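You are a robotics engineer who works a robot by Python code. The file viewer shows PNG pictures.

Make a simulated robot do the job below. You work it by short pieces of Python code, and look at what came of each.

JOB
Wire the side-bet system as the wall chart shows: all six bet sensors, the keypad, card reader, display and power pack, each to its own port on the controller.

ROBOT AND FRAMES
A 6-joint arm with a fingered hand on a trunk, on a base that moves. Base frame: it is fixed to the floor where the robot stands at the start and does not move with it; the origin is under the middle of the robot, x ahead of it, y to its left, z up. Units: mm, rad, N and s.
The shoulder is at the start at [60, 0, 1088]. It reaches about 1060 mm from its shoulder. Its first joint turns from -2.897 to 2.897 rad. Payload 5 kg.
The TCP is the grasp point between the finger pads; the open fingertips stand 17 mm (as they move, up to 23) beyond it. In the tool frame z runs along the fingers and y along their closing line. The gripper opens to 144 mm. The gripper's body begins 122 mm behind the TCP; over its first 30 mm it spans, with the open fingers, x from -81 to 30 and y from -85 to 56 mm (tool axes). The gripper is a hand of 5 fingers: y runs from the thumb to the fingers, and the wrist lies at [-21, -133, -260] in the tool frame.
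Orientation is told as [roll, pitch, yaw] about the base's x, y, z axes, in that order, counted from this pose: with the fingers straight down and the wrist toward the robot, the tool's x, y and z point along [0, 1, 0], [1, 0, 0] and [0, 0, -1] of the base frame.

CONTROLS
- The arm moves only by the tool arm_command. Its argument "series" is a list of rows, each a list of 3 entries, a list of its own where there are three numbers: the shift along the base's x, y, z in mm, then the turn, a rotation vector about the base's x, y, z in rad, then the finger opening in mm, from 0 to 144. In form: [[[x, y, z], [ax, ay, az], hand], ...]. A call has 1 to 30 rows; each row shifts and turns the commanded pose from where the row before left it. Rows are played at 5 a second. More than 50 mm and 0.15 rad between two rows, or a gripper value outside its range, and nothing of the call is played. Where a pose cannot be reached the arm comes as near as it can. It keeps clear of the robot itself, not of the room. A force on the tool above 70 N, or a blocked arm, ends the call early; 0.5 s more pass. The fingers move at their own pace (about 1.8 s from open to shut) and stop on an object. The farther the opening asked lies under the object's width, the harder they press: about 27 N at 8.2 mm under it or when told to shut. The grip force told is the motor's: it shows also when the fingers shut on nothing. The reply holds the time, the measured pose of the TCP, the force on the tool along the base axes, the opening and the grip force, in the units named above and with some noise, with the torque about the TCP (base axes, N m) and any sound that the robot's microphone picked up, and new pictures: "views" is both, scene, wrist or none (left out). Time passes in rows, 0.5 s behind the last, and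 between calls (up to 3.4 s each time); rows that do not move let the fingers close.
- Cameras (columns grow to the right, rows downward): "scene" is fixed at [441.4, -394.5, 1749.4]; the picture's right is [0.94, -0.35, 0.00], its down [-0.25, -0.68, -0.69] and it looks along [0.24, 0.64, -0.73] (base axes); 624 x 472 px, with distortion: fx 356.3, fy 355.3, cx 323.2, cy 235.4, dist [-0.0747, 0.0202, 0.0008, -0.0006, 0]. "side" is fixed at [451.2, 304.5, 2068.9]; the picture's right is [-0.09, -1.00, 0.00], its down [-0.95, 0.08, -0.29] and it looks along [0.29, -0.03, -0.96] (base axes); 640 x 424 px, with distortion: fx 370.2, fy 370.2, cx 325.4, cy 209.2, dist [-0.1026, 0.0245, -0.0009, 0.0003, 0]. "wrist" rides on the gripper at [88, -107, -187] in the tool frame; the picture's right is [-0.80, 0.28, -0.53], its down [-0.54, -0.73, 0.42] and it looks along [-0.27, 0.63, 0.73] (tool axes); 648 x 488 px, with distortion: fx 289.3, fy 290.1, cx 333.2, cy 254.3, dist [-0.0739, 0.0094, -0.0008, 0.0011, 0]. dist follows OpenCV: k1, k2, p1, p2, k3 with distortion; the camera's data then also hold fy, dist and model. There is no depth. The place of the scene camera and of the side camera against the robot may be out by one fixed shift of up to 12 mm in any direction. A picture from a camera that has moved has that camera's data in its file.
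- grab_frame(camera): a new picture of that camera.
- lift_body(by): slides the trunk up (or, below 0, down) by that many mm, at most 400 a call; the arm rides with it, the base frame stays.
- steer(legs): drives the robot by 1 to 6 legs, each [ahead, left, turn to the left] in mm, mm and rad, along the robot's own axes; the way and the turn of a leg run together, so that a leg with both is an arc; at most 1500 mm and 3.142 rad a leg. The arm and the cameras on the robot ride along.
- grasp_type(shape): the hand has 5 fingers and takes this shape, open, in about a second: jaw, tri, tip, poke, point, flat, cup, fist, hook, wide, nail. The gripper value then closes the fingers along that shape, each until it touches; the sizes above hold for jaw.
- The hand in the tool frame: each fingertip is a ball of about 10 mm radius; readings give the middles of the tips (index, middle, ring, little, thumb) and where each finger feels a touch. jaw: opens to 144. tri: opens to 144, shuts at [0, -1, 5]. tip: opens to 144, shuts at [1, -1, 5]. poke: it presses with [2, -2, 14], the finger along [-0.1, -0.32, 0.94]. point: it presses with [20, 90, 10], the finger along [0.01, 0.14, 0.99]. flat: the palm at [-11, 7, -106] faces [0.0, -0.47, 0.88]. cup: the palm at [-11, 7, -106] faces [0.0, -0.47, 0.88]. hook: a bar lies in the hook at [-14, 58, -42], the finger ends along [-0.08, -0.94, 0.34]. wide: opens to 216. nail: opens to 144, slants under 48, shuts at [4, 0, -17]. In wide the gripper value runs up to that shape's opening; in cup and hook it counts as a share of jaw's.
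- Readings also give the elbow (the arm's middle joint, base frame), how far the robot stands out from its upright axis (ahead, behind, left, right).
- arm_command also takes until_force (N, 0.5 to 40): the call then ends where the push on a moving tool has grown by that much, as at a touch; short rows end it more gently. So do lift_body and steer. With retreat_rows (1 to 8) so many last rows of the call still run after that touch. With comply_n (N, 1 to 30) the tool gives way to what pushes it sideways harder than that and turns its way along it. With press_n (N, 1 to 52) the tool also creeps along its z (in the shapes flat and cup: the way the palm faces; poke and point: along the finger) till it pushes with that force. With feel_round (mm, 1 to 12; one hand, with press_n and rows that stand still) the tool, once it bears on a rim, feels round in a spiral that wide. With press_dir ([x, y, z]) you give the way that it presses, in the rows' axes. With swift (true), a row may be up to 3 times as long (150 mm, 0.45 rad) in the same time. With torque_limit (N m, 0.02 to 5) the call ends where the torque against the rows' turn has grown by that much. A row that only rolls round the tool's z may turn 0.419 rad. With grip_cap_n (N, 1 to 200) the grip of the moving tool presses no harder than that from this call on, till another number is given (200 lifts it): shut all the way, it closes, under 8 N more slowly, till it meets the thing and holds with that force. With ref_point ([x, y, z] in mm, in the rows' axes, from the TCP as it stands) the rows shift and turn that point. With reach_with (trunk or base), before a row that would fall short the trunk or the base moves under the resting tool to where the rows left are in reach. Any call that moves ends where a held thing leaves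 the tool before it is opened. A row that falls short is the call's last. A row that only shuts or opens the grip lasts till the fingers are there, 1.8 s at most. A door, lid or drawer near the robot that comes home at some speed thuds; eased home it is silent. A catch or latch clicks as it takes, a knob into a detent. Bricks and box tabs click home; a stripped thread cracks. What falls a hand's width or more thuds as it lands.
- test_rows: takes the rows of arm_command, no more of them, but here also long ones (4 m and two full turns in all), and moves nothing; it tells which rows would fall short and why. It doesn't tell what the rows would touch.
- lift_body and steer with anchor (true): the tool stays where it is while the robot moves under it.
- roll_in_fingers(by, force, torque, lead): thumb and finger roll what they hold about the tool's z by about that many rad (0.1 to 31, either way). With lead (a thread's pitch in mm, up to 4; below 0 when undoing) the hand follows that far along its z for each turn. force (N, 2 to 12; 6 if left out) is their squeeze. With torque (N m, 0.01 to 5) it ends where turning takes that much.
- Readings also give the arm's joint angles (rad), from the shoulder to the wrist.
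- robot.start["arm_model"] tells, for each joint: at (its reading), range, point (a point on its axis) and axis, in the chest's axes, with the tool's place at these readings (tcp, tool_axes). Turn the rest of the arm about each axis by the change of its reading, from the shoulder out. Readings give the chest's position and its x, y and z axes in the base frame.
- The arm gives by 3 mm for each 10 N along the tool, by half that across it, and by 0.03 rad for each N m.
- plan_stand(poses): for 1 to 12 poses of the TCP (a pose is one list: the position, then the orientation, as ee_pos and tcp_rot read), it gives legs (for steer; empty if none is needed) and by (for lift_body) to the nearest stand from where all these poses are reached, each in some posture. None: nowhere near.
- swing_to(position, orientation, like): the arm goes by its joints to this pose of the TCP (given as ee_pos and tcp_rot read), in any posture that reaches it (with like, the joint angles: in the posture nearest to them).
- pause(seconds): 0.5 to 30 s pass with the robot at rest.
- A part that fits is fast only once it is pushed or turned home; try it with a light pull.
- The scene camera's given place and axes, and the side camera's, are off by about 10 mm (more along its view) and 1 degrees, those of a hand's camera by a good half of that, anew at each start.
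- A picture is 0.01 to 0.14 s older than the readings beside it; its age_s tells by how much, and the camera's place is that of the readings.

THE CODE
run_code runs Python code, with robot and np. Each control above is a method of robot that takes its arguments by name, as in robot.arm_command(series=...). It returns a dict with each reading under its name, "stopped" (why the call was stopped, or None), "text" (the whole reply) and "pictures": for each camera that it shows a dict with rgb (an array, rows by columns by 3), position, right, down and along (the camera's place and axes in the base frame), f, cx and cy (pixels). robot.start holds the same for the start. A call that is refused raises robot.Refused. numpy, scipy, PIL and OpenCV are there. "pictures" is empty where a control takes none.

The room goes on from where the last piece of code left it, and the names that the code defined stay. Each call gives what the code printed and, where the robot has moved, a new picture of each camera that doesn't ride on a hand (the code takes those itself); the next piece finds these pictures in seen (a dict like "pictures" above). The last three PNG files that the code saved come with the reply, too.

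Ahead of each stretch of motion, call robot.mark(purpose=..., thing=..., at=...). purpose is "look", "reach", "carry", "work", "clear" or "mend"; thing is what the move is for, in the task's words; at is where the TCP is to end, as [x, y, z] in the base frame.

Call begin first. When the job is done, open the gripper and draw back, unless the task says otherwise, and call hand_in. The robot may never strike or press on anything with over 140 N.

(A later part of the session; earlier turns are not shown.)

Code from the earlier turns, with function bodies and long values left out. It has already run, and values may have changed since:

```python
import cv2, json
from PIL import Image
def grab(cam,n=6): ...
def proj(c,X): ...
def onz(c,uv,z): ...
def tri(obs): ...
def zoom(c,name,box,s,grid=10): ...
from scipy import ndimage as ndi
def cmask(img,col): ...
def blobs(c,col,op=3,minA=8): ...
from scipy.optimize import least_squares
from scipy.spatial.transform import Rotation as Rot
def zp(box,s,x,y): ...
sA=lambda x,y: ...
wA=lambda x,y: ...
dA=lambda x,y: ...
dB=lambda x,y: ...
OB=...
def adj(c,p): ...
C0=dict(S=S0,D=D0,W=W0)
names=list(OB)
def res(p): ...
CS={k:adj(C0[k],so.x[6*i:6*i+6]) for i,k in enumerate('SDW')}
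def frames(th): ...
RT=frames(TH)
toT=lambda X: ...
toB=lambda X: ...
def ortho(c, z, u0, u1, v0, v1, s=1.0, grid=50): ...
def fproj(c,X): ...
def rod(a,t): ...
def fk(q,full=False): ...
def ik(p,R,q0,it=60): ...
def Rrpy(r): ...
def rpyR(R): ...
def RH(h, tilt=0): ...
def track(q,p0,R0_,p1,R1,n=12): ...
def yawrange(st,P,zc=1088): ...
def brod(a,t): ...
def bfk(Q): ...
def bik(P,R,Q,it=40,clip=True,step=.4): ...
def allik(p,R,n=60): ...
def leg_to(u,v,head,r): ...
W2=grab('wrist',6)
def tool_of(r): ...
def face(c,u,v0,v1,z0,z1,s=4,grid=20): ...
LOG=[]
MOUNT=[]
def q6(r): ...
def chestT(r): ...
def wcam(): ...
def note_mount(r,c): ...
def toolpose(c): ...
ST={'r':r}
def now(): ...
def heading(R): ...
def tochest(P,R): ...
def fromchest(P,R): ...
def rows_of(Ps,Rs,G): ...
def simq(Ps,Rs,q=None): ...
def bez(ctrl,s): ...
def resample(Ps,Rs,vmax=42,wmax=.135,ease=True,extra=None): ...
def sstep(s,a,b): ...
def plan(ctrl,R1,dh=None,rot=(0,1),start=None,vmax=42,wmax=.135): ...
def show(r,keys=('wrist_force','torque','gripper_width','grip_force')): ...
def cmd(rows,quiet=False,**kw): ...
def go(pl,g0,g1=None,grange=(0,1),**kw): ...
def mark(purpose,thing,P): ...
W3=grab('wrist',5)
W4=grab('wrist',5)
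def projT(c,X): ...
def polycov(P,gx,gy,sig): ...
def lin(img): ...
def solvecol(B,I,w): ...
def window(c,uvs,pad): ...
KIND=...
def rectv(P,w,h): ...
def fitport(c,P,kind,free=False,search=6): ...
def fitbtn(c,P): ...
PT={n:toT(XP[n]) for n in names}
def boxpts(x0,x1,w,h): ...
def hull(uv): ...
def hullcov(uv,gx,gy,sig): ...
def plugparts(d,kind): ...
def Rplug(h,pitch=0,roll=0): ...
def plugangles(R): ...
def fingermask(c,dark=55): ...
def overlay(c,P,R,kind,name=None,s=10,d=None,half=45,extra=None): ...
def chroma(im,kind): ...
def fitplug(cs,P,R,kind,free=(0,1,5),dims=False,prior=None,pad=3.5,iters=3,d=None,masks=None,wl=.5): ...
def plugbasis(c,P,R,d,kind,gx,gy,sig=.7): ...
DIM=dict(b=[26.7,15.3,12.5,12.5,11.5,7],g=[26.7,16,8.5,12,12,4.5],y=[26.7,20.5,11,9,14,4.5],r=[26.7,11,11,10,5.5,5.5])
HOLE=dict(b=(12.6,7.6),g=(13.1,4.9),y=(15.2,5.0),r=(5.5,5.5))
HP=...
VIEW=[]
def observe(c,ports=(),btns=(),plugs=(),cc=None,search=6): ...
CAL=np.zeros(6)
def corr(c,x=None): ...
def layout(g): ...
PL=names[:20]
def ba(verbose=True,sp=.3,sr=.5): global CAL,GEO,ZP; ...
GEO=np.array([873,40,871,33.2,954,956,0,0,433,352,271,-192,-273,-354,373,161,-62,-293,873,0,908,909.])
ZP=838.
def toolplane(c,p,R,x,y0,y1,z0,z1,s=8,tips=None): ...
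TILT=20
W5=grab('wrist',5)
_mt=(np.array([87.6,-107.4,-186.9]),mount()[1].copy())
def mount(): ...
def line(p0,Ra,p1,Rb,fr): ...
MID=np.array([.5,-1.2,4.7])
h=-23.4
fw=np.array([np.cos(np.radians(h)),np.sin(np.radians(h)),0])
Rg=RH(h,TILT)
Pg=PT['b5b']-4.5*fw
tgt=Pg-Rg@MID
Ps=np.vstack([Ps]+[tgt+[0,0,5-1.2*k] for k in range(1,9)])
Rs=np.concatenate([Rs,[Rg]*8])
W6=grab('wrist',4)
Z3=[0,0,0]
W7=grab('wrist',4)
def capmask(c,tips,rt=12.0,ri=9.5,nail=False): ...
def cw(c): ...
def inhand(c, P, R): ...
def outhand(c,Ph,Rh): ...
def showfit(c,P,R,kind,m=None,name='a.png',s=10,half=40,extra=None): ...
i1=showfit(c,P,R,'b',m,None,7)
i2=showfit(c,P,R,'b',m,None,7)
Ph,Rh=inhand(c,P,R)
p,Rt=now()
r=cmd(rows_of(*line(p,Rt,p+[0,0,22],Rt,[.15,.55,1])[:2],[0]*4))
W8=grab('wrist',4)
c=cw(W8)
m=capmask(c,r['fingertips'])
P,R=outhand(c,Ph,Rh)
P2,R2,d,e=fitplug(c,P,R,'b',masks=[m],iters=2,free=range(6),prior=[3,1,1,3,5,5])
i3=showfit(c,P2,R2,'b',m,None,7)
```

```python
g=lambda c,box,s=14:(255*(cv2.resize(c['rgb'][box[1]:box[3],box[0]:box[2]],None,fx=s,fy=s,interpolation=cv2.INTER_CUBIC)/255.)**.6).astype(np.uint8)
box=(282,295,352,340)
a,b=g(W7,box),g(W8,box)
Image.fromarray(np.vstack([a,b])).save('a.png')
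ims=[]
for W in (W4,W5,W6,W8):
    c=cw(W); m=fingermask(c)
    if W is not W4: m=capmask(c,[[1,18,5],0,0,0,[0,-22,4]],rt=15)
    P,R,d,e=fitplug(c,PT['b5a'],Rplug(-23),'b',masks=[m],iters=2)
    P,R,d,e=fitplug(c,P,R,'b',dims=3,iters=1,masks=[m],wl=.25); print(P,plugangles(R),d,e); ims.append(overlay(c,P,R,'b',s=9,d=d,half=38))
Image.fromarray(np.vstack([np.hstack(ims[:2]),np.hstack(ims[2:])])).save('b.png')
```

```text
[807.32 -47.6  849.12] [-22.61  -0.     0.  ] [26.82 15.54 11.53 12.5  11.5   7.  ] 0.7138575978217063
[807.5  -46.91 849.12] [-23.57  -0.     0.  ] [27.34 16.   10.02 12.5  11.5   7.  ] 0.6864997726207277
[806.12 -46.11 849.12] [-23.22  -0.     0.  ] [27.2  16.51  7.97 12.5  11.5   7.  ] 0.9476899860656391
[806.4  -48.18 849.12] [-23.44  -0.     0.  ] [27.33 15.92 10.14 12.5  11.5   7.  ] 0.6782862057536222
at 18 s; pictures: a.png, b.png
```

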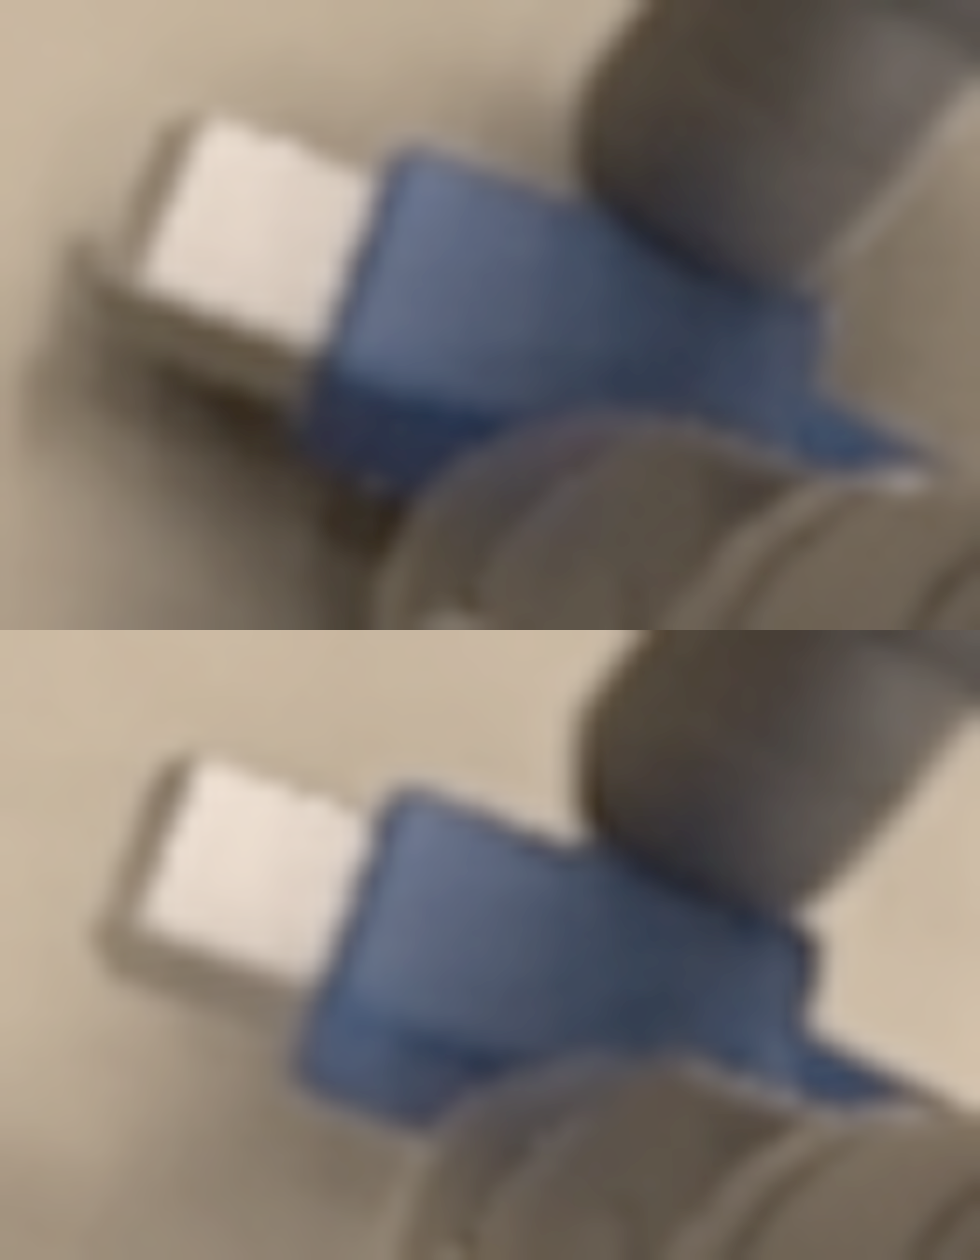

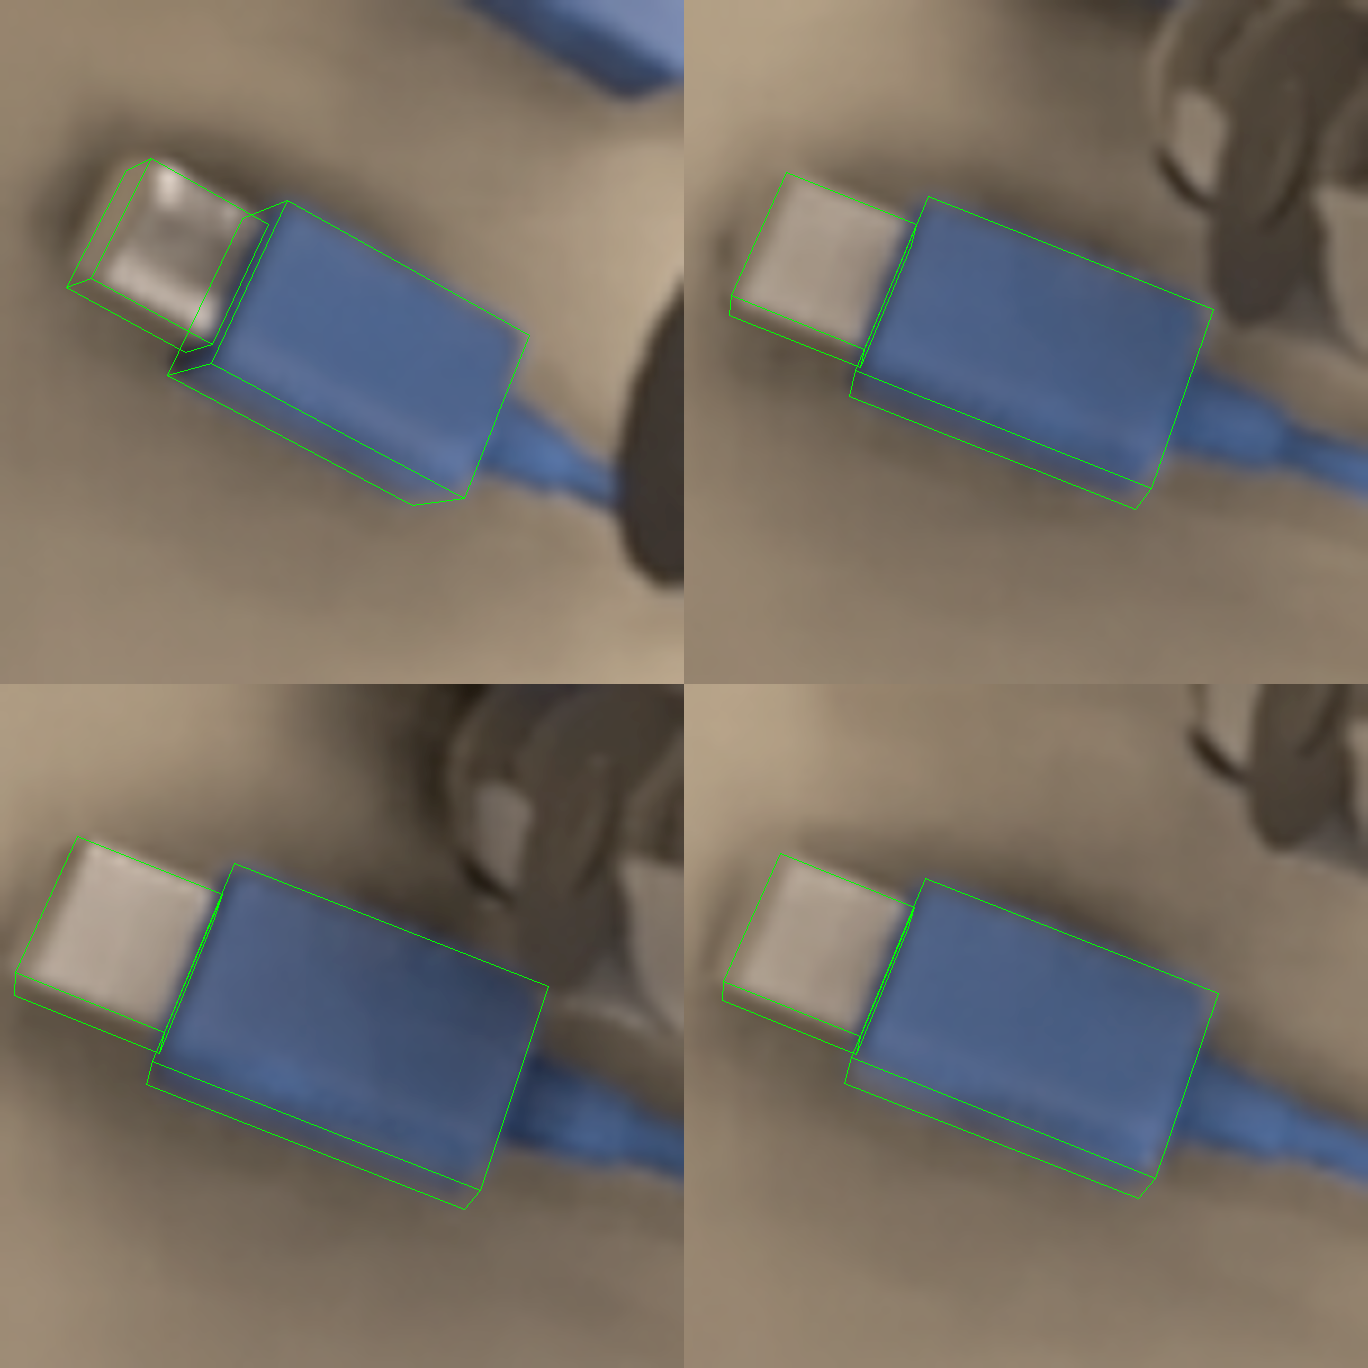

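```python
pc=np.array([697.21,-59.7,1120.29])
for (rows,kw,rr),mt in zip(LOG,MOUNT[2:]):
    d=toT(np.sum([x[0] for x in rows],0)); pc=pc+d
    p,R=tool_of(rr); camp=p+R@mt[0]; Rc=mt[1]@R.T; Rt=Rc.T@mount()[1]; pcam=toT(camp-Rt@mount()[0])
    pch,Rch=chestT(rr); pf,Rf=fk(q6(rr))
    print('d',d,'sum',pc,'ee',toT(p),'cam',pcam,'fk',toT(pch+Rch@pf),kw, np.array(rr['chest position']))
```

```text
d [  44.79  -16.3  -135.29] sum [742. -76. 985.] ee [741.21 -76.39 985.5 ] cam [739.91 -76.44 985.13] fk [741.22 -77.12 983.66] {} [ 152.3  198.8 1087.1]
d [ 42.72  -9.46 -85.28] sum [784.73 -85.46 899.72] ee [785.03 -85.3  899.6 ] cam [784.41 -85.09 898.92] fk [785.58 -85.06 899.65] {} [ 153.2  199.  1088.5]
d [ -6.31   1.01 -16.37] sum [778.42 -84.45 883.36] ee [778.8  -83.66 882.9 ] cam [778.62 -82.98 884.15] fk [778.1  -84.2  883.13] {} [ 152.9  199.  1088.5]
d [ -0.74  -1.76 -32.13] sum [777.68 -86.21 851.23] ee [778.09 -86.07 858.2 ] cam [776.61 -85.21 857.89] fk [778.61 -86.4  859.33] {'until_force': 2.5} [ 152.9  199.  1088.5]
d [0. 0. 0.] sum [777.68 -86.21 851.23] ee [776.93 -86.58 858.  ] cam [776.66 -85.32 857.23] fk [777.81 -86.21 858.69] {'press_n': 2, 'press_dir': [0, 0, -1], 'grip_cap_n': 15} [ 152.9  199.  1088.5]
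d [ 0.  0. 22.] sum [777.68 -86.21 873.23] ee [777.23 -86.91 878.5 ] cam [776.96 -87.77 879.25] fk [777.86 -87.39 879.83] {} [ 152.9  199.  1088.5]
at 18 s; pictures: none, as the robot has not moved
```

```python
KF={}
def meas(rr,c):
    p,R=tool_of(rr); p1,R1=RT@p,RT@R; p2,R2=toolpose(c)
    Rm=Rot.from_rotvec(.5*Rot.from_matrix(R2@R1.T).as_rotvec()).as_matrix()@R1
    return .65*p1+.35*p2,Rm
def kf_reset(p,R): KF.update(p=p.copy(),R=R.copy(),S=np.eye(3)*.25,sr=2e-6)
def kf_step(rows,kw,rr,pm,Rm):
    n=len(rows); stop=rr['stopped']; frac=0
    if stop:
        import re; m=re.search(r'row (\d+)',stop); n=int(m.group(1))-1 if m else 0
    for x in rows[:n]:
        KF['p']=KF['p']+toT(x[0]); KF['R']=Rot.from_rotvec(toT(x[1])).as_matrix()@KF['R']
    L=sum(np.linalg.norm(x[0]) for x in rows[:n]); KF['S']=KF['S']+np.eye(3)*(.01+min(.06,L*3e-4)); KF['sr']+=5e-8+min(L,300)*1.5e-9
    if stop:
        d=toT(rows[min(n,len(rows)-1)][0]); nd=np.linalg.norm(d)
        if 'as much as was asked' in stop and nd>0: KF['S']=KF['S']+np.outer(d,d)/nd**2*100
        else: KF['S']=KF['S']+np.eye(3)*100; KF['sr']+=1e-2
    if 'press_n' in kw:
        d=toT(kw['press_dir']) if 'press_dir' in kw else KF['R'][:,2]; KF['S']=KF['S']+np.outer(d,d)/(d@d)*400
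    if 'feel_round' in kw or 'comply_n' in kw: KF['S']=KF['S']+np.eye(3)*100
    if 'comply_n' in kw: KF['sr']+=1e-2
    F=toT(rr.get('mean force',rr['wrist_force'])); z=KF['R'][:,2]
    df=(.15*F+.15*z*(z@F)) if np.linalg.norm(F)>1.6 else np.zeros(3)
    Rn=np.eye(3)*(.25+.1*df@df); inn=pm-df-KF['p']
    if inn@np.linalg.solve(KF['S']+Rn,inn)>25: print('   !! pose jump',inn); KF['S']=KF['S']+np.outer(inn,inn)*10
    K=KF['S']@np.linalg.inv(KF['S']+Rn); KF['p']=KF['p']+K@inn; KF['S']=(np.eye(3)-K)@KF['S']
    iv=Rot.from_matrix(Rm@KF['R'].T).as_rotvec(); rn=2.5e-6+(np.linalg.norm(rr['torque'])*.03)**2
    if iv@iv>25*(KF['sr']+rn): print('   !! turn jump',iv); KF['sr']+=10*iv@iv
    k=KF['sr']/(KF['sr']+rn); KF['R']=Rot.from_rotvec(k*iv).as_matrix()@KF['R']; KF['sr']*=1-k
    KF['true']=(KF['p']+df,KF['R'].copy())
def withpose(c,p,R):
    t,M=mount(); q=dict(c); Rb=RT.T@R; q['position']=toB(p)+Rb@t; q['right'],q['down'],q['along']=M@Rb.T; return q
kf_reset(*meas(dict(ee_pos=[672.1,195.1,1120.6],tcp_rot=[0,.002,.365]),W2))
# the log's sums began from the told pose of W2
WF=[]
for (rows,kw,rr),W in zip(LOG,(W3,W4,W5,W6,W7,W8)):
    kf_step(rows,kw,rr,*meas(rr,W)); WF.append(withpose(W,*KF['true'])); print(KF['true'][0],heading(KF['R']),KF['R'][:,2]*57.3)
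def now(): return KF['p'].copy(),KF['R'].copy()
def cmd(rows,quiet=False,**kw):
    r=robot.arm_command(series=rows,**kw); ST['r']=r; LOG.append((rows,kw,{k:v for k,v in r.items() if k!='pictures'}))
    kf_step(rows,kw,r,*meas(r,wcam()))
    if not quiet: show(r)
    return r
def look(n=4):
    return cw(withpose(grab('wrist',n),*KF['true']))
for i,k in enumerate((2,3,4)): VIEW[k]=(WF[i],VIEW[k][1])
DIM['b']=[27,15.6,12,12.5,11.5,7]
observe(WF[5],['JD'],['bt4','bt5','bt6'],['b5a','ra','rb'],cc=corr(WF[5]))
ba(sp=.45,sr=1.0)
print(PT['S4'],PT['F'])
```

```text
[741.35 -75.96 985.29] 38.093894437649325 [  0.04  -0.09 -57.3 ]
[784.38 -85.34 899.74] -21.057916747721055 [  0.07   0.28 -57.3 ]
[778.28 -84.04 883.37] -23.03134833124882 [ 18.15  -7.65 -53.81]
[777.56 -85.79 858.09] -23.163162790272725 [ 17.98  -7.69 -53.86]
[777.36 -85.76 857.73] -23.16636630335903 [ 17.99  -7.67 -53.86]
[777.34 -86.22 878.97] -23.17379485959016 [ 18.01  -7.66 -53.85]
JD [ 0.  -0.1 -1.5] 0.15; bt4 [-0.9  1.9  0. ] 25.2; bt5 [-0.9  2.3  0. ] 25.2; bt6 [-1.   2.6  0. ] 25.1; b5a [-0.6  0.9  0. ] -23.2 0.72; ra [-0.5  1.3  0. ] 15.7 0.76; rb [-0.4  1.5  0. ] 22.9 0.85; 
cost 39.75601556924751 CAL [-0.46 -2.31 -0.05  3.29 -3.92 -1.62] [1.01 1.03 1.9  1.43 1.27 1.72] 
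GEO [ 872.13   39.57  875.84   32.97  951.85  960.72    2.47   -0.1   428.72  348.7   269.2  -189.98 -269.76 -349.7   368.52  159.04  -60.45 -289.51  872.49
    0.08  906.8   913.6 ] 
sd [0.69 0.79 2.23 0.06 0.73 2.21 2.15 0.31 1.53 1.33 1.17 0.71 0.7  0.73 1.46 1.01 0.79 0.79 0.78 0.28 0.7  2.21] table 841.4487986127026 2.232246736727429
[[-0.13  0.13  0.12  1.09  0.76 -0.13]
 [ 0.17 -0.16 -0.07 -0.68 -0.31  0.03]
 [ 0.14 -0.01 -0.09 -0.38 -1.2   0.15]
 [-0.6   0.54  0.19 -0.13  0.18  1.67]
 [ 0.4   0.05 -0.05  1.   -0.16 -1.56]
 [-0.12 -0.76 -0.08 -0.36  0.4  -0.09]]
0.14 {}
0.09 {}
0.13 {}
0.15 {}
0.09 {}
0.05 {}
0.23 {'b3a': [0.3, 0.8], 'b3b': [0.4, 0.8], 'rb': [0.1, -0.7]}
0.27 {'rb': [-1.2, -0.7], 'S1': [0.8, 0.2], 'U1': [0.6, 0.2]}
[ 871.92 -189.98  875.94] [871.93 -42.87 875.85]
at 18 s; pictures: none, as the robot has not moved
```

```python
def blend(c1,c2):
    q=dict(c1)
    for k in('position','right','down','along'): q[k]=(c1[k]+c2[k])/2
    return q
for k,(a,b) in zip((2,3,4,5),((W3,WF[0]),(W4,WF[1]),(W5,WF[2]),(W8,WF[5]))): VIEW[k]=(blend(a,b),VIEW[k][1])
import inspect
def ba(verbose=True,sp=.45,sr=.9):
    global CAL,GEO,ZP
    nv=len(VIEW)
    def unp(p):
        X=layout(p[6:28])
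        for i,n in enumerate(PL): X[n]=np.array([p[29+2*i],p[30+2*i],p[28]+DIM[n[0]][2]/2])
        return X,p[69:81],p[81:].reshape(nv,6)
    def res(p,det=False):
        X,sd,dv=unp(p); r=[];D=[]
        for k,(c,o) in enumerate(VIEW):
            cc=corr(c,p[:6]+dv[k]); ns=list(o); e=projT(cc,np.array([X[n] for n in ns]))-np.array([o[n][0] for n in ns])
            D.append((ns,e)); r.append((e/np.array([o[n][1] for n in ns])[:,None]).ravel())
        for i,k in enumerate('SD'):
            cc=adj(C0[k],np.r_[sd[6*i:6*i+3],sd[6*i+3:6*i+6]/1000]); ns=[n for n in names if k in OB[n]]
            e=projT(cc,np.array([X[n] for n in ns]))-np.array([OB[n][k] for n in ns]); D.append((ns,e)); r.append(e.ravel()/.5)
        r+=[p[:3]/4,p[3:6]/7,sd/12,(dv[:,:3]/sp).ravel(),(dv[:,3:]/sr).ravel(),[(p[24]-p[6])/.3,p[25]/.3,p[13]/.3,(p[28]-844.2)/.6]]
        return D if det else np.concatenate(r)
    p0=np.r_[CAL,GEO,ZP,np.array([PT0[n][:2] for n in PL]).ravel(),np.zeros(12),np.zeros(6*nv)]
    so=least_squares(res,p0,loss='soft_l1',x_scale='jac',max_nfev=60); p=so.x
    sd_=np.sqrt(np.diag(np.linalg.inv(so.jac.T@so.jac)))
    X,sd,dv=unp(p); CAL=p[:6];GEO=p[6:28];ZP=p[28]
    for n in X: PT[n]=X[n]
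    for i,k in enumerate('SD'): CS[k]=adj(C0[k],np.r_[sd[6*i:6*i+3],sd[6*i+3:6*i+6]/1000])
    print('cost',so.cost,'CAL',CAL,sd_[:6],'\nGEO',GEO,'\nsd',sd_[6:28],'table',ZP,sd_[28])
    if verbose: print(dv)
PT0={k:v.copy() for k,v in PT.items()}
ba()
c=cw(WF[4]); m=capmask(c,LOG[-2][2]['fingertips']); P,R,d,e=fitplug(c,[783,-87,ZP+6],Rplug(-23),'b',masks=[m],iters=2,wl=.3); Ph,Rh=inhand(c,P,R); print(P,plugangles(R),e,'in hand',Ph); i2=showfit(c,P,R,'b',m,None,8)
c=cw(WF[5]); m=capmask(c,LOG[-1][2]['fingertips']); P,R=outhand(c,Ph,Rh); P,R,d,e=fitplug(c,P,R,'b',masks=[m],iters=2,wl=.3); Ph,Rh=inhand(c,P,R); print(P,plugangles(R),e,'in hand',Ph); i3=showfit(c,P,R,'b',m,None,8)
Image.fromarray(np.hstack([i2,i3])).save('a.png'); print(PT['S4'])
```

```text
cost 36.659602587153344 CAL [ 0.95 -3.38 -1.71  3.46 -2.94 -1.14] [0.62 0.63 0.89 1.3  1.14 1.6 ] 
GEO [ 871.5    39.73  878.44   32.94  951.15  963.23    1.91   -0.1   428.55  348.58  269.15 -189.64 -269.33 -349.16  368.36  159.09  -60.18 -289.1   871.65
    0.12  906.17  916.14] 
sd [0.64 0.65 0.73 0.06 0.66 0.73 1.99 0.31 1.37 1.18 1.03 0.57 0.57 0.62 1.3  0.87 0.65 0.66 0.68 0.29 0.64 0.7 ] table 843.9627451167845 0.6298239358477945
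[[-0.17  0.13  0.16  0.83  0.4  -0.12]
 [ 0.2  -0.11 -0.1  -0.47 -0.28  0.17]
 [ 0.07 -0.06 -0.13  0.12 -0.51 -0.53]
 [ 0.04  0.62  0.13 -0.28 -0.22  0.69]
 [ 0.19 -0.14  0.31  0.3   0.   -0.24]
 [-0.41 -0.26 -0.45 -0.29  0.64  0.08]]
[783.4  -87.1  849.96] [-22.8  -0.    0. ] 1.710068965721439 in hand [ 3.06 -1.14  9.38]
[783.94 -87.28 871.21] [-22.61   0.02   0.02] 1.698179675704135 in hand [ 3.45 -1.61  9.52]
[ 871.21 -189.64  878.58]
at 18 s; pictures: a.png
```

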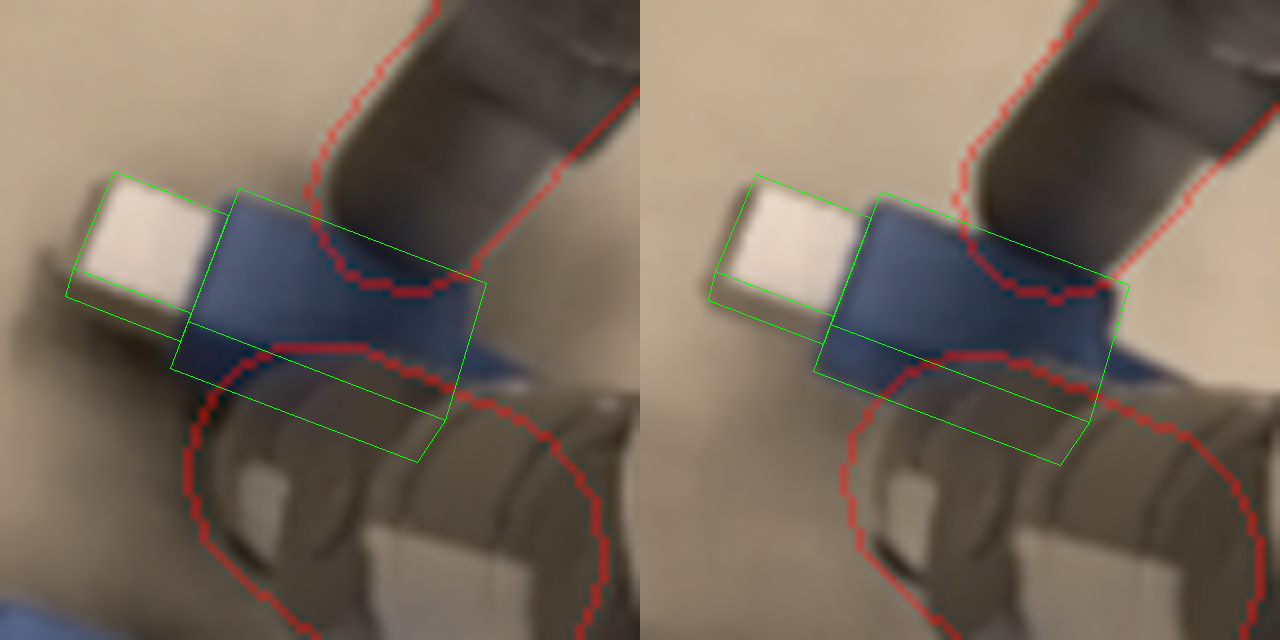

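```python
DIM['b']=[26.3,15.4,12,12.5,11.5,7]
def tool_for(Pp,Rp,Ph,Rh):
    Rt=Rp@Rh.T; return Pp-Rt@Ph,Rt
def seat(n,kind,gap): # plug centre when its tip is gap before the face
    d=DIM[kind]; return PT[n]-[gap+d[0]/2+d[3],0,0]
def portlines(n):
    k=KIND[n]; return [rectv(PT[n],25.8,23),rectv(PT[n],*HOLE[k])]
pt,Rt=tool_for(seat('S4','b',10),np.eye(3),Ph,Rh); print(pt)
mark('carry','blue plug to the seat 4 sensor',pt)
pl=plan([now()[0]+[0,-30,25],pt+[-35,0,8],pt],Rt,vmax=30); r=go(pl,0); print(r['fingertips'])
c=look(); m=capmask(c,r['fingertips']); P,R=outhand(c,Ph,Rh)
P2,R2,d,e=fitplug(c,P,R,'b',masks=[m],iters=2,wl=.3); print(P,P2,plugangles(R2))
showfit(c,P2,R2,'b',m,'a.png',10,55,extra=portlines('S4')+portlines('S5')); zoom(c,'b.png',(0,0,648,488),2,0); W9=c
for n in('bt4','bt5','bt6'): print(fitbtn(c,PT[n])[0]-PT[n])
print(fitport(c,PT['JD'],'y')[0]-PT['JD'])
```

```text
[ 829.05 -191.19  886.35]
t 19.6 stop None | tcp [ 829.07 -191.06  886.98] h -0.58 z-axis [19.56 -0.17] | [-0.3, -0.4, -0.4] [0.02, -0.02, -0.05] 11.4 6.8 q [ 0.4   0.41  1.98 -1.36  0.58  2.18]
    ['touch: [[1.2, 7.1, 6.1], -, -, -, [1.0, -9.1, 3.6]]', "joints allow a turn about the tool's z of: [2.967, -0.349]"]
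[[0.9, 14.0, 5.4], [-11.5, -3.0, -83.9], [-35.8, -6.2, -93.3], [-52.2, -7.8, -100.8], [1.4, -17.9, 3.7]]
[ 835.57 -189.51  879.22] [ 837.16 -189.79  879.22] [-1.09 -0.01  0.01]
[-0.96  0.89  0.  ]
[-0.75  1.24  0.  ]
[-0.78  2.06  0.  ]
[ 0.   -0.84 -2.08]
at 22 s; pictures: scene, side, a.png, b.png
```

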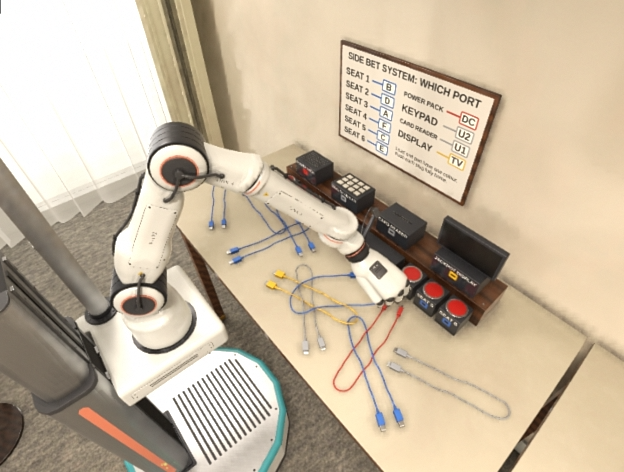

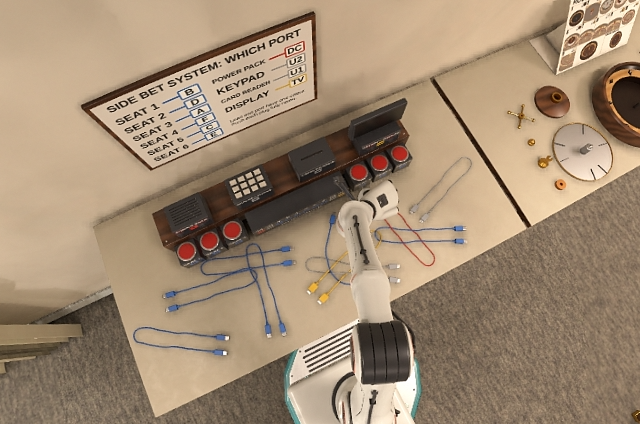

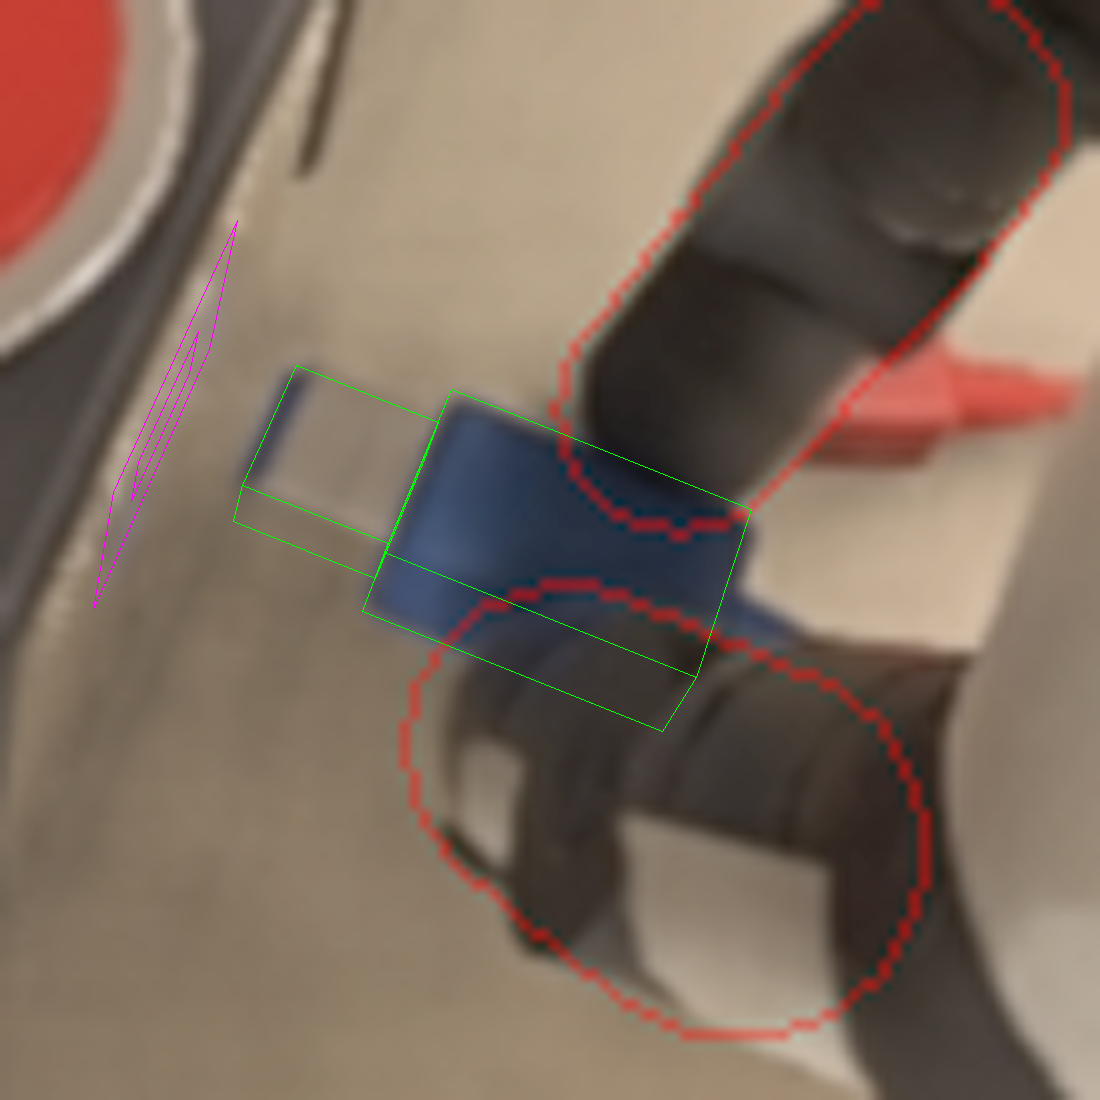

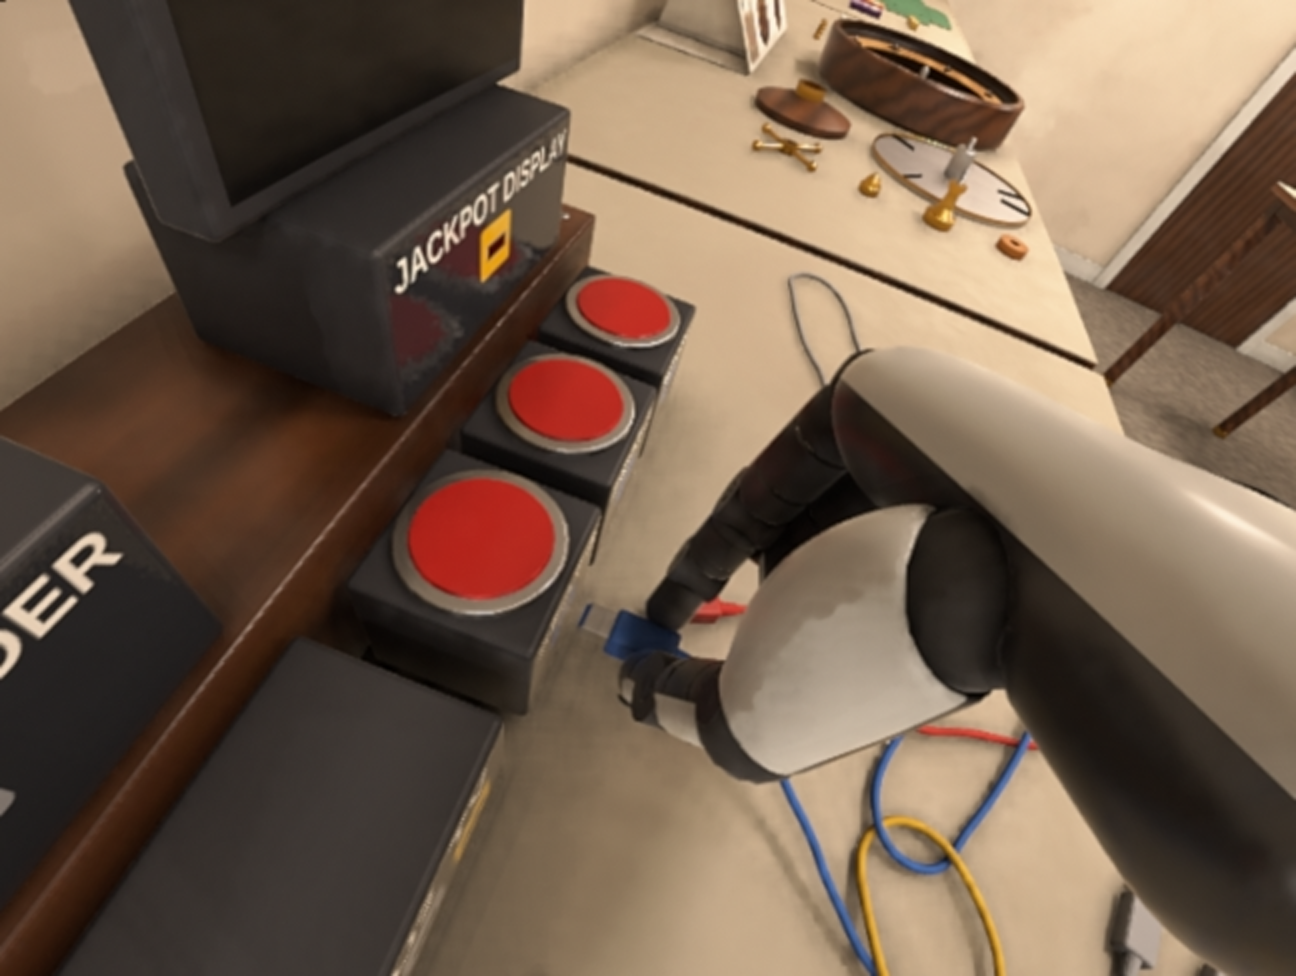

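```python
def localize(c,ports=(),btns=(),sp=.9,sr=1.2,verbose=True):
    o={}
    for n in ports:
        P,uv,x,q=fitport(c,PT[n],KIND[n],search=4); o[n]=(uv,.25 if q<.08 else .4 if q<.2 else 1.)
    for n in btns:
        P,uv,rad,s=fitbtn(c,PT[n]); o[n]=(uv,.25 if abs(rad-25.3)<.5 and s<.7 else 2.)
    p,R=toolpose(c['raw']); ns=list(o); X=np.array([PT[n] for n in ns]); UV=np.array([o[n][0] for n in ns]); sg=np.array([o[n][1] for n in ns])
    mk=lambda x: cw(withpose(c['raw'],p+x[:3],Rot.from_rotvec(x[3:]/1000).as_matrix()@R))
    so=least_squares(lambda x:np.r_[((projT(mk(x),X)-UV)/sg[:,None]).ravel(),x[:3]/sp,x[3:]/sr],np.zeros(6),loss='soft_l1',diff_step=None)
    if verbose: print('loc',so.x,{n:(e*s_).round(1).tolist() for n,e,s_ in zip(ns,so.fun[:2*len(ns)].reshape(-1,2),sg)})
    return mk(so.x),so.x
c2,x=localize(W9,['JD'],['bt4','bt5','bt6'])
P,R=outhand(c2,Ph,Rh); P2,R2,d,e=fitplug(c2,P,R,'b',masks=[m],iters=2,wl=.1); print(P,P2,plugangles(R2))
err=seat('S4','b',10)-(P+P2)/2; print('err',err)
mark('work','blue plug into the seat 4 port',now()[0]+[22,0,0])
U=lambda du,dv=0,dz=0:[round(float(v),3) for v in toB([du,dv,dz])]
rows=[[U(3,err[1],err[2]),Z3,0],[U(3),Z3,0]]+[[U(1.5),Z3,0]]*13
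r=cmd(rows,until_force=6,grip_cap_n=200); print(r['fingertips'])
c=look(); m=capmask(c,r['fingertips']); P,R=outhand(c,Ph,Rh); print(P,'gap of body',PT['S4'][0]-P[0]-13.2)
showfit(c,P,R,'b',m,'a.png',10,55,extra=portlines('S4'))
```

```text
loc [ 0.49 -0.11  1.25 -0.05 -0.11 -0.33] {'JD': [-0.0, -0.2], 'bt4': [-0.1, -0.1], 'bt5': [0.0, 0.2], 'bt6': [0.1, -0.0]}
[ 836.06 -189.62  880.46] [ 837.69 -189.94  880.46] [-1.  0.  0.]
err [-1.32  0.14 -1.89]
t 25.5 stop stopped in row 12: the force on the tool changed by as much as was asked; the commanded pose now lies on the row's line, as far along as the tool got | tcp [ 845.41 -191.1   885.18] h -0.60 z-axis [19.56 -0.18] | [2.2, -0.1, 0.0] [0.06, -0.03, -0.02] 8.4 27.0 q [ 0.39  0.44  1.93 -1.35  0.6   2.17]
    ['touch: [[3.2, 7.1, 5.3], -, -, -, [-0.2, -8.6, 4.2]]', "joints allow a turn about the tool's z of: [2.967, -0.349]", "stopped in row 12: the force on the tool changed by as much as was asked; the commanded pose now lies on the row's line, as far along as the tool got"]
[[4.0, 13.9, 6.0], [-11.5, -3.0, -83.9], [-35.8, -6.2, -93.3], [-53.0, -7.6, -100.1], [-0.4, -16.5, 4.0]]
[ 852.25 -189.68  877.31] gap of body 5.758531444247229
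at 25 s; pictures: scene, side, a.png
```

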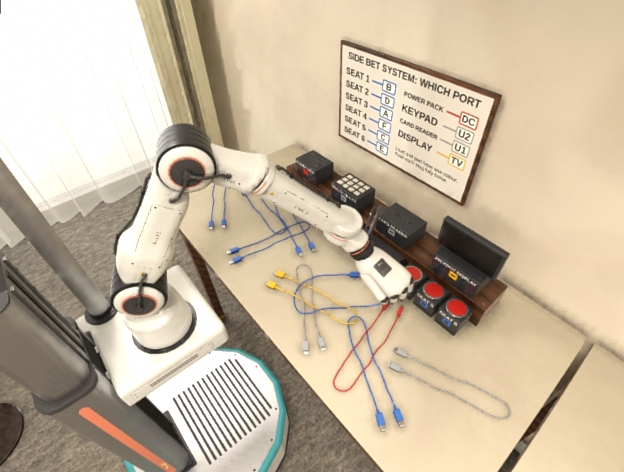

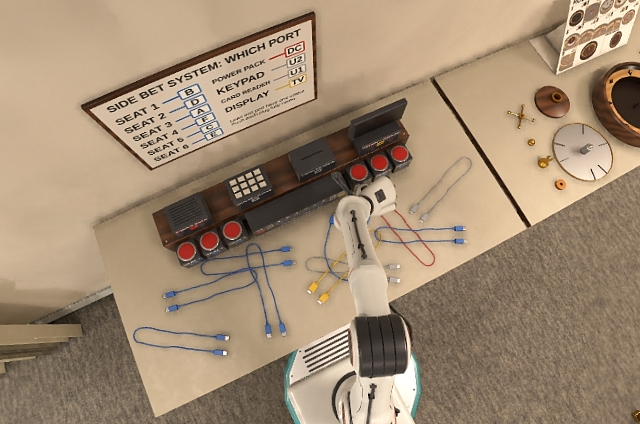

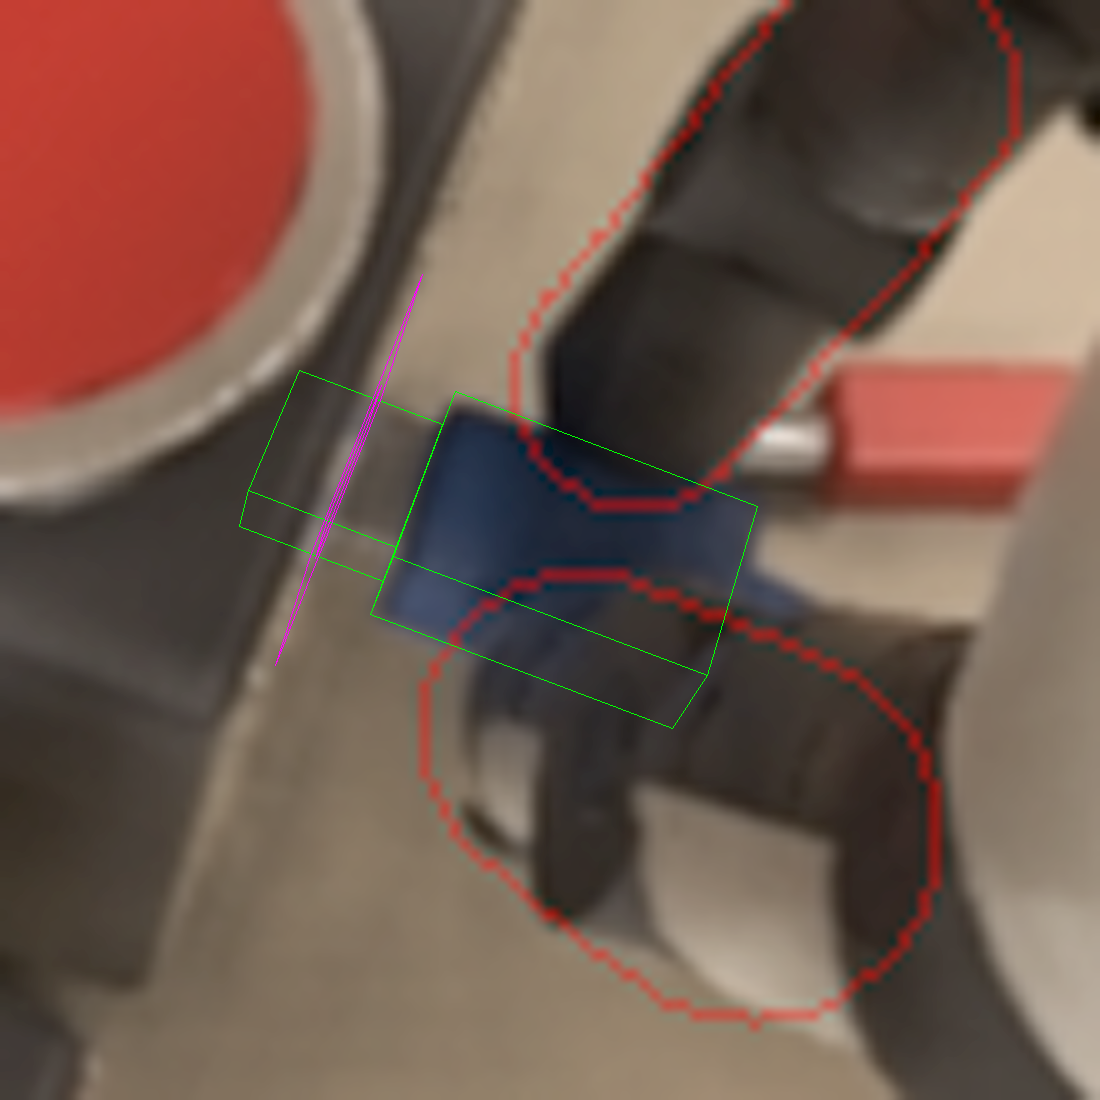

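```python
r=cmd([[U(1.2),Z3,0]]*10,until_force=20); print(r['fingertips'])
c=look(); m=capmask(c,r['fingertips']); P,R=outhand(c,Ph,Rh); print(P,'gap of body',PT['S4'][0]-P[0]-13.2)
showfit(c,P,R,'b',m,'a.png',10,55,extra=portlines('S4'))
```

```text
t 27.9 stop None | tcp [ 856.53 -191.24  885.05] h -0.62 z-axis [19.54 -0.2 ] | [-9.5, -1.9, 3.0] [-0.01, 0.02, 0.06] 8.8 27.6 q [ 0.38  0.46  1.9  -1.33  0.61  2.14]
    ['touch: [[0.7, 6.2, 5.1], -, -, -, [-1.5, -8.5, 3.3]]', "joints allow a turn about the tool's z of: [2.967, -0.349]", 'heard: snap']
[[1.6, 12.7, 6.1], [-11.5, -3.0, -83.9], [-35.8, -6.2, -93.3], [-53.4, -8.2, -100.9], [-0.9, -16.3, 4.0]]
[ 861.29 -189.44  878.59] gap of body -3.2785523932926246
at 28 s; pictures: scene, side, a.png
```

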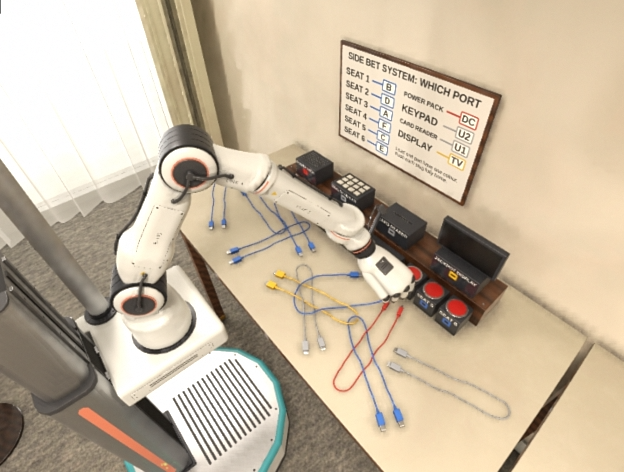

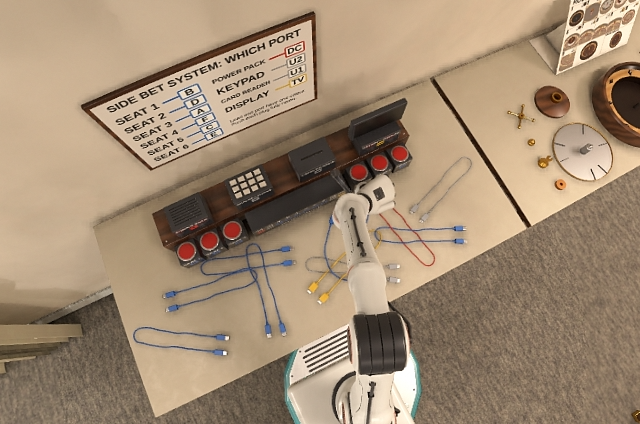

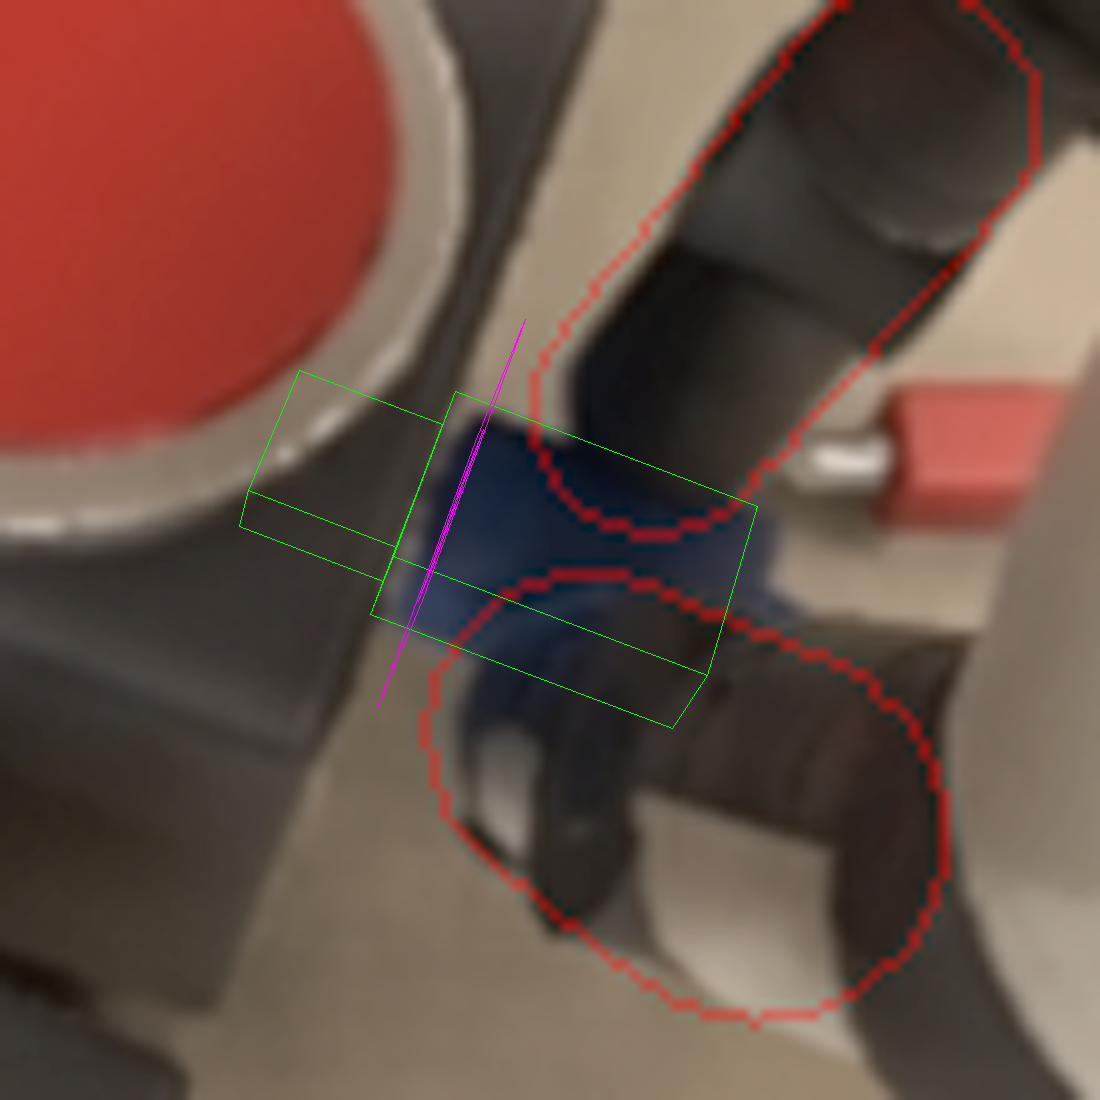

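```python
ims=[]
V4,V5,V8,V3=[cw(VIEW[k][0]) for k in (3,4,5,2)]
for c,n in((V4,'g2a'),(V4,'g2b'),(V5,'g2a'),(V8,'g2a'),(V8,'g2b'),(V3,'g1a'),(V8,'ra'),(V8,'rb')):
    P=PT[n].copy(); k=n[0]
    P,R,d,e=fitplug(c,P,Rplug(HP[n]),k,iters=2)
    P,R,d,e=fitplug(c,P,R,k,dims=3,iters=1); print(n,P,plugangles(R),d,e); ims.append(overlay(c,P,R,k,s=9,d=d,half=20))
Image.fromarray(np.vstack([np.hstack(ims[:4]),np.hstack(ims[4:])])).save('a.png')
zoom(V8,'b.png',(330,140,420,200),14,0)
```

```text
g2a [ 721.31 -325.08  848.21] [108.89  -0.     0.  ] [23.29 15.23  3.89 12.   12.    4.5 ] 2.1609474544045724
g2b [ 677.61 -341.4   848.21] [108.75  -0.     0.  ] [23.07 14.3   3.18 12.   12.    4.5 ] 1.4613733615094482
g2a [ 722.12 -325.22  848.21] [108.11  -0.     0.  ] [23.74 14.75  4.02 12.   12.    4.5 ] 1.8467058371645326
g2a [ 721.24 -324.71  848.21] [109.6  -0.    0. ] [24.31 14.58  3.84 12.   12.    4.5 ] 2.1501994122261436
g2b [ 677.52 -340.36  848.21] [108.36  -0.     0.  ] [24.34 14.76  3.48 12.   12.    4.5 ] 2.049074751475788
g1a [ 577.99 -156.05  848.21] [-114.43   -0.      0.  ] [28.95 14.69  5.95 12.   12.    4.5 ] 0.9405666246715212
ra [ 801.3  -189.15  849.46] [15.13 -0.    0.  ] [26.71 11.52  9.07 10.    5.5   5.5 ] 0.6694558075801653
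rb [ 817.13 -230.77  849.46] [22.28 -0.    0.  ] [26.45 11.34  9.02 10.    5.5   5.5 ] 0.7277558235942446
at 28 s; pictures: a.png, b.png
```

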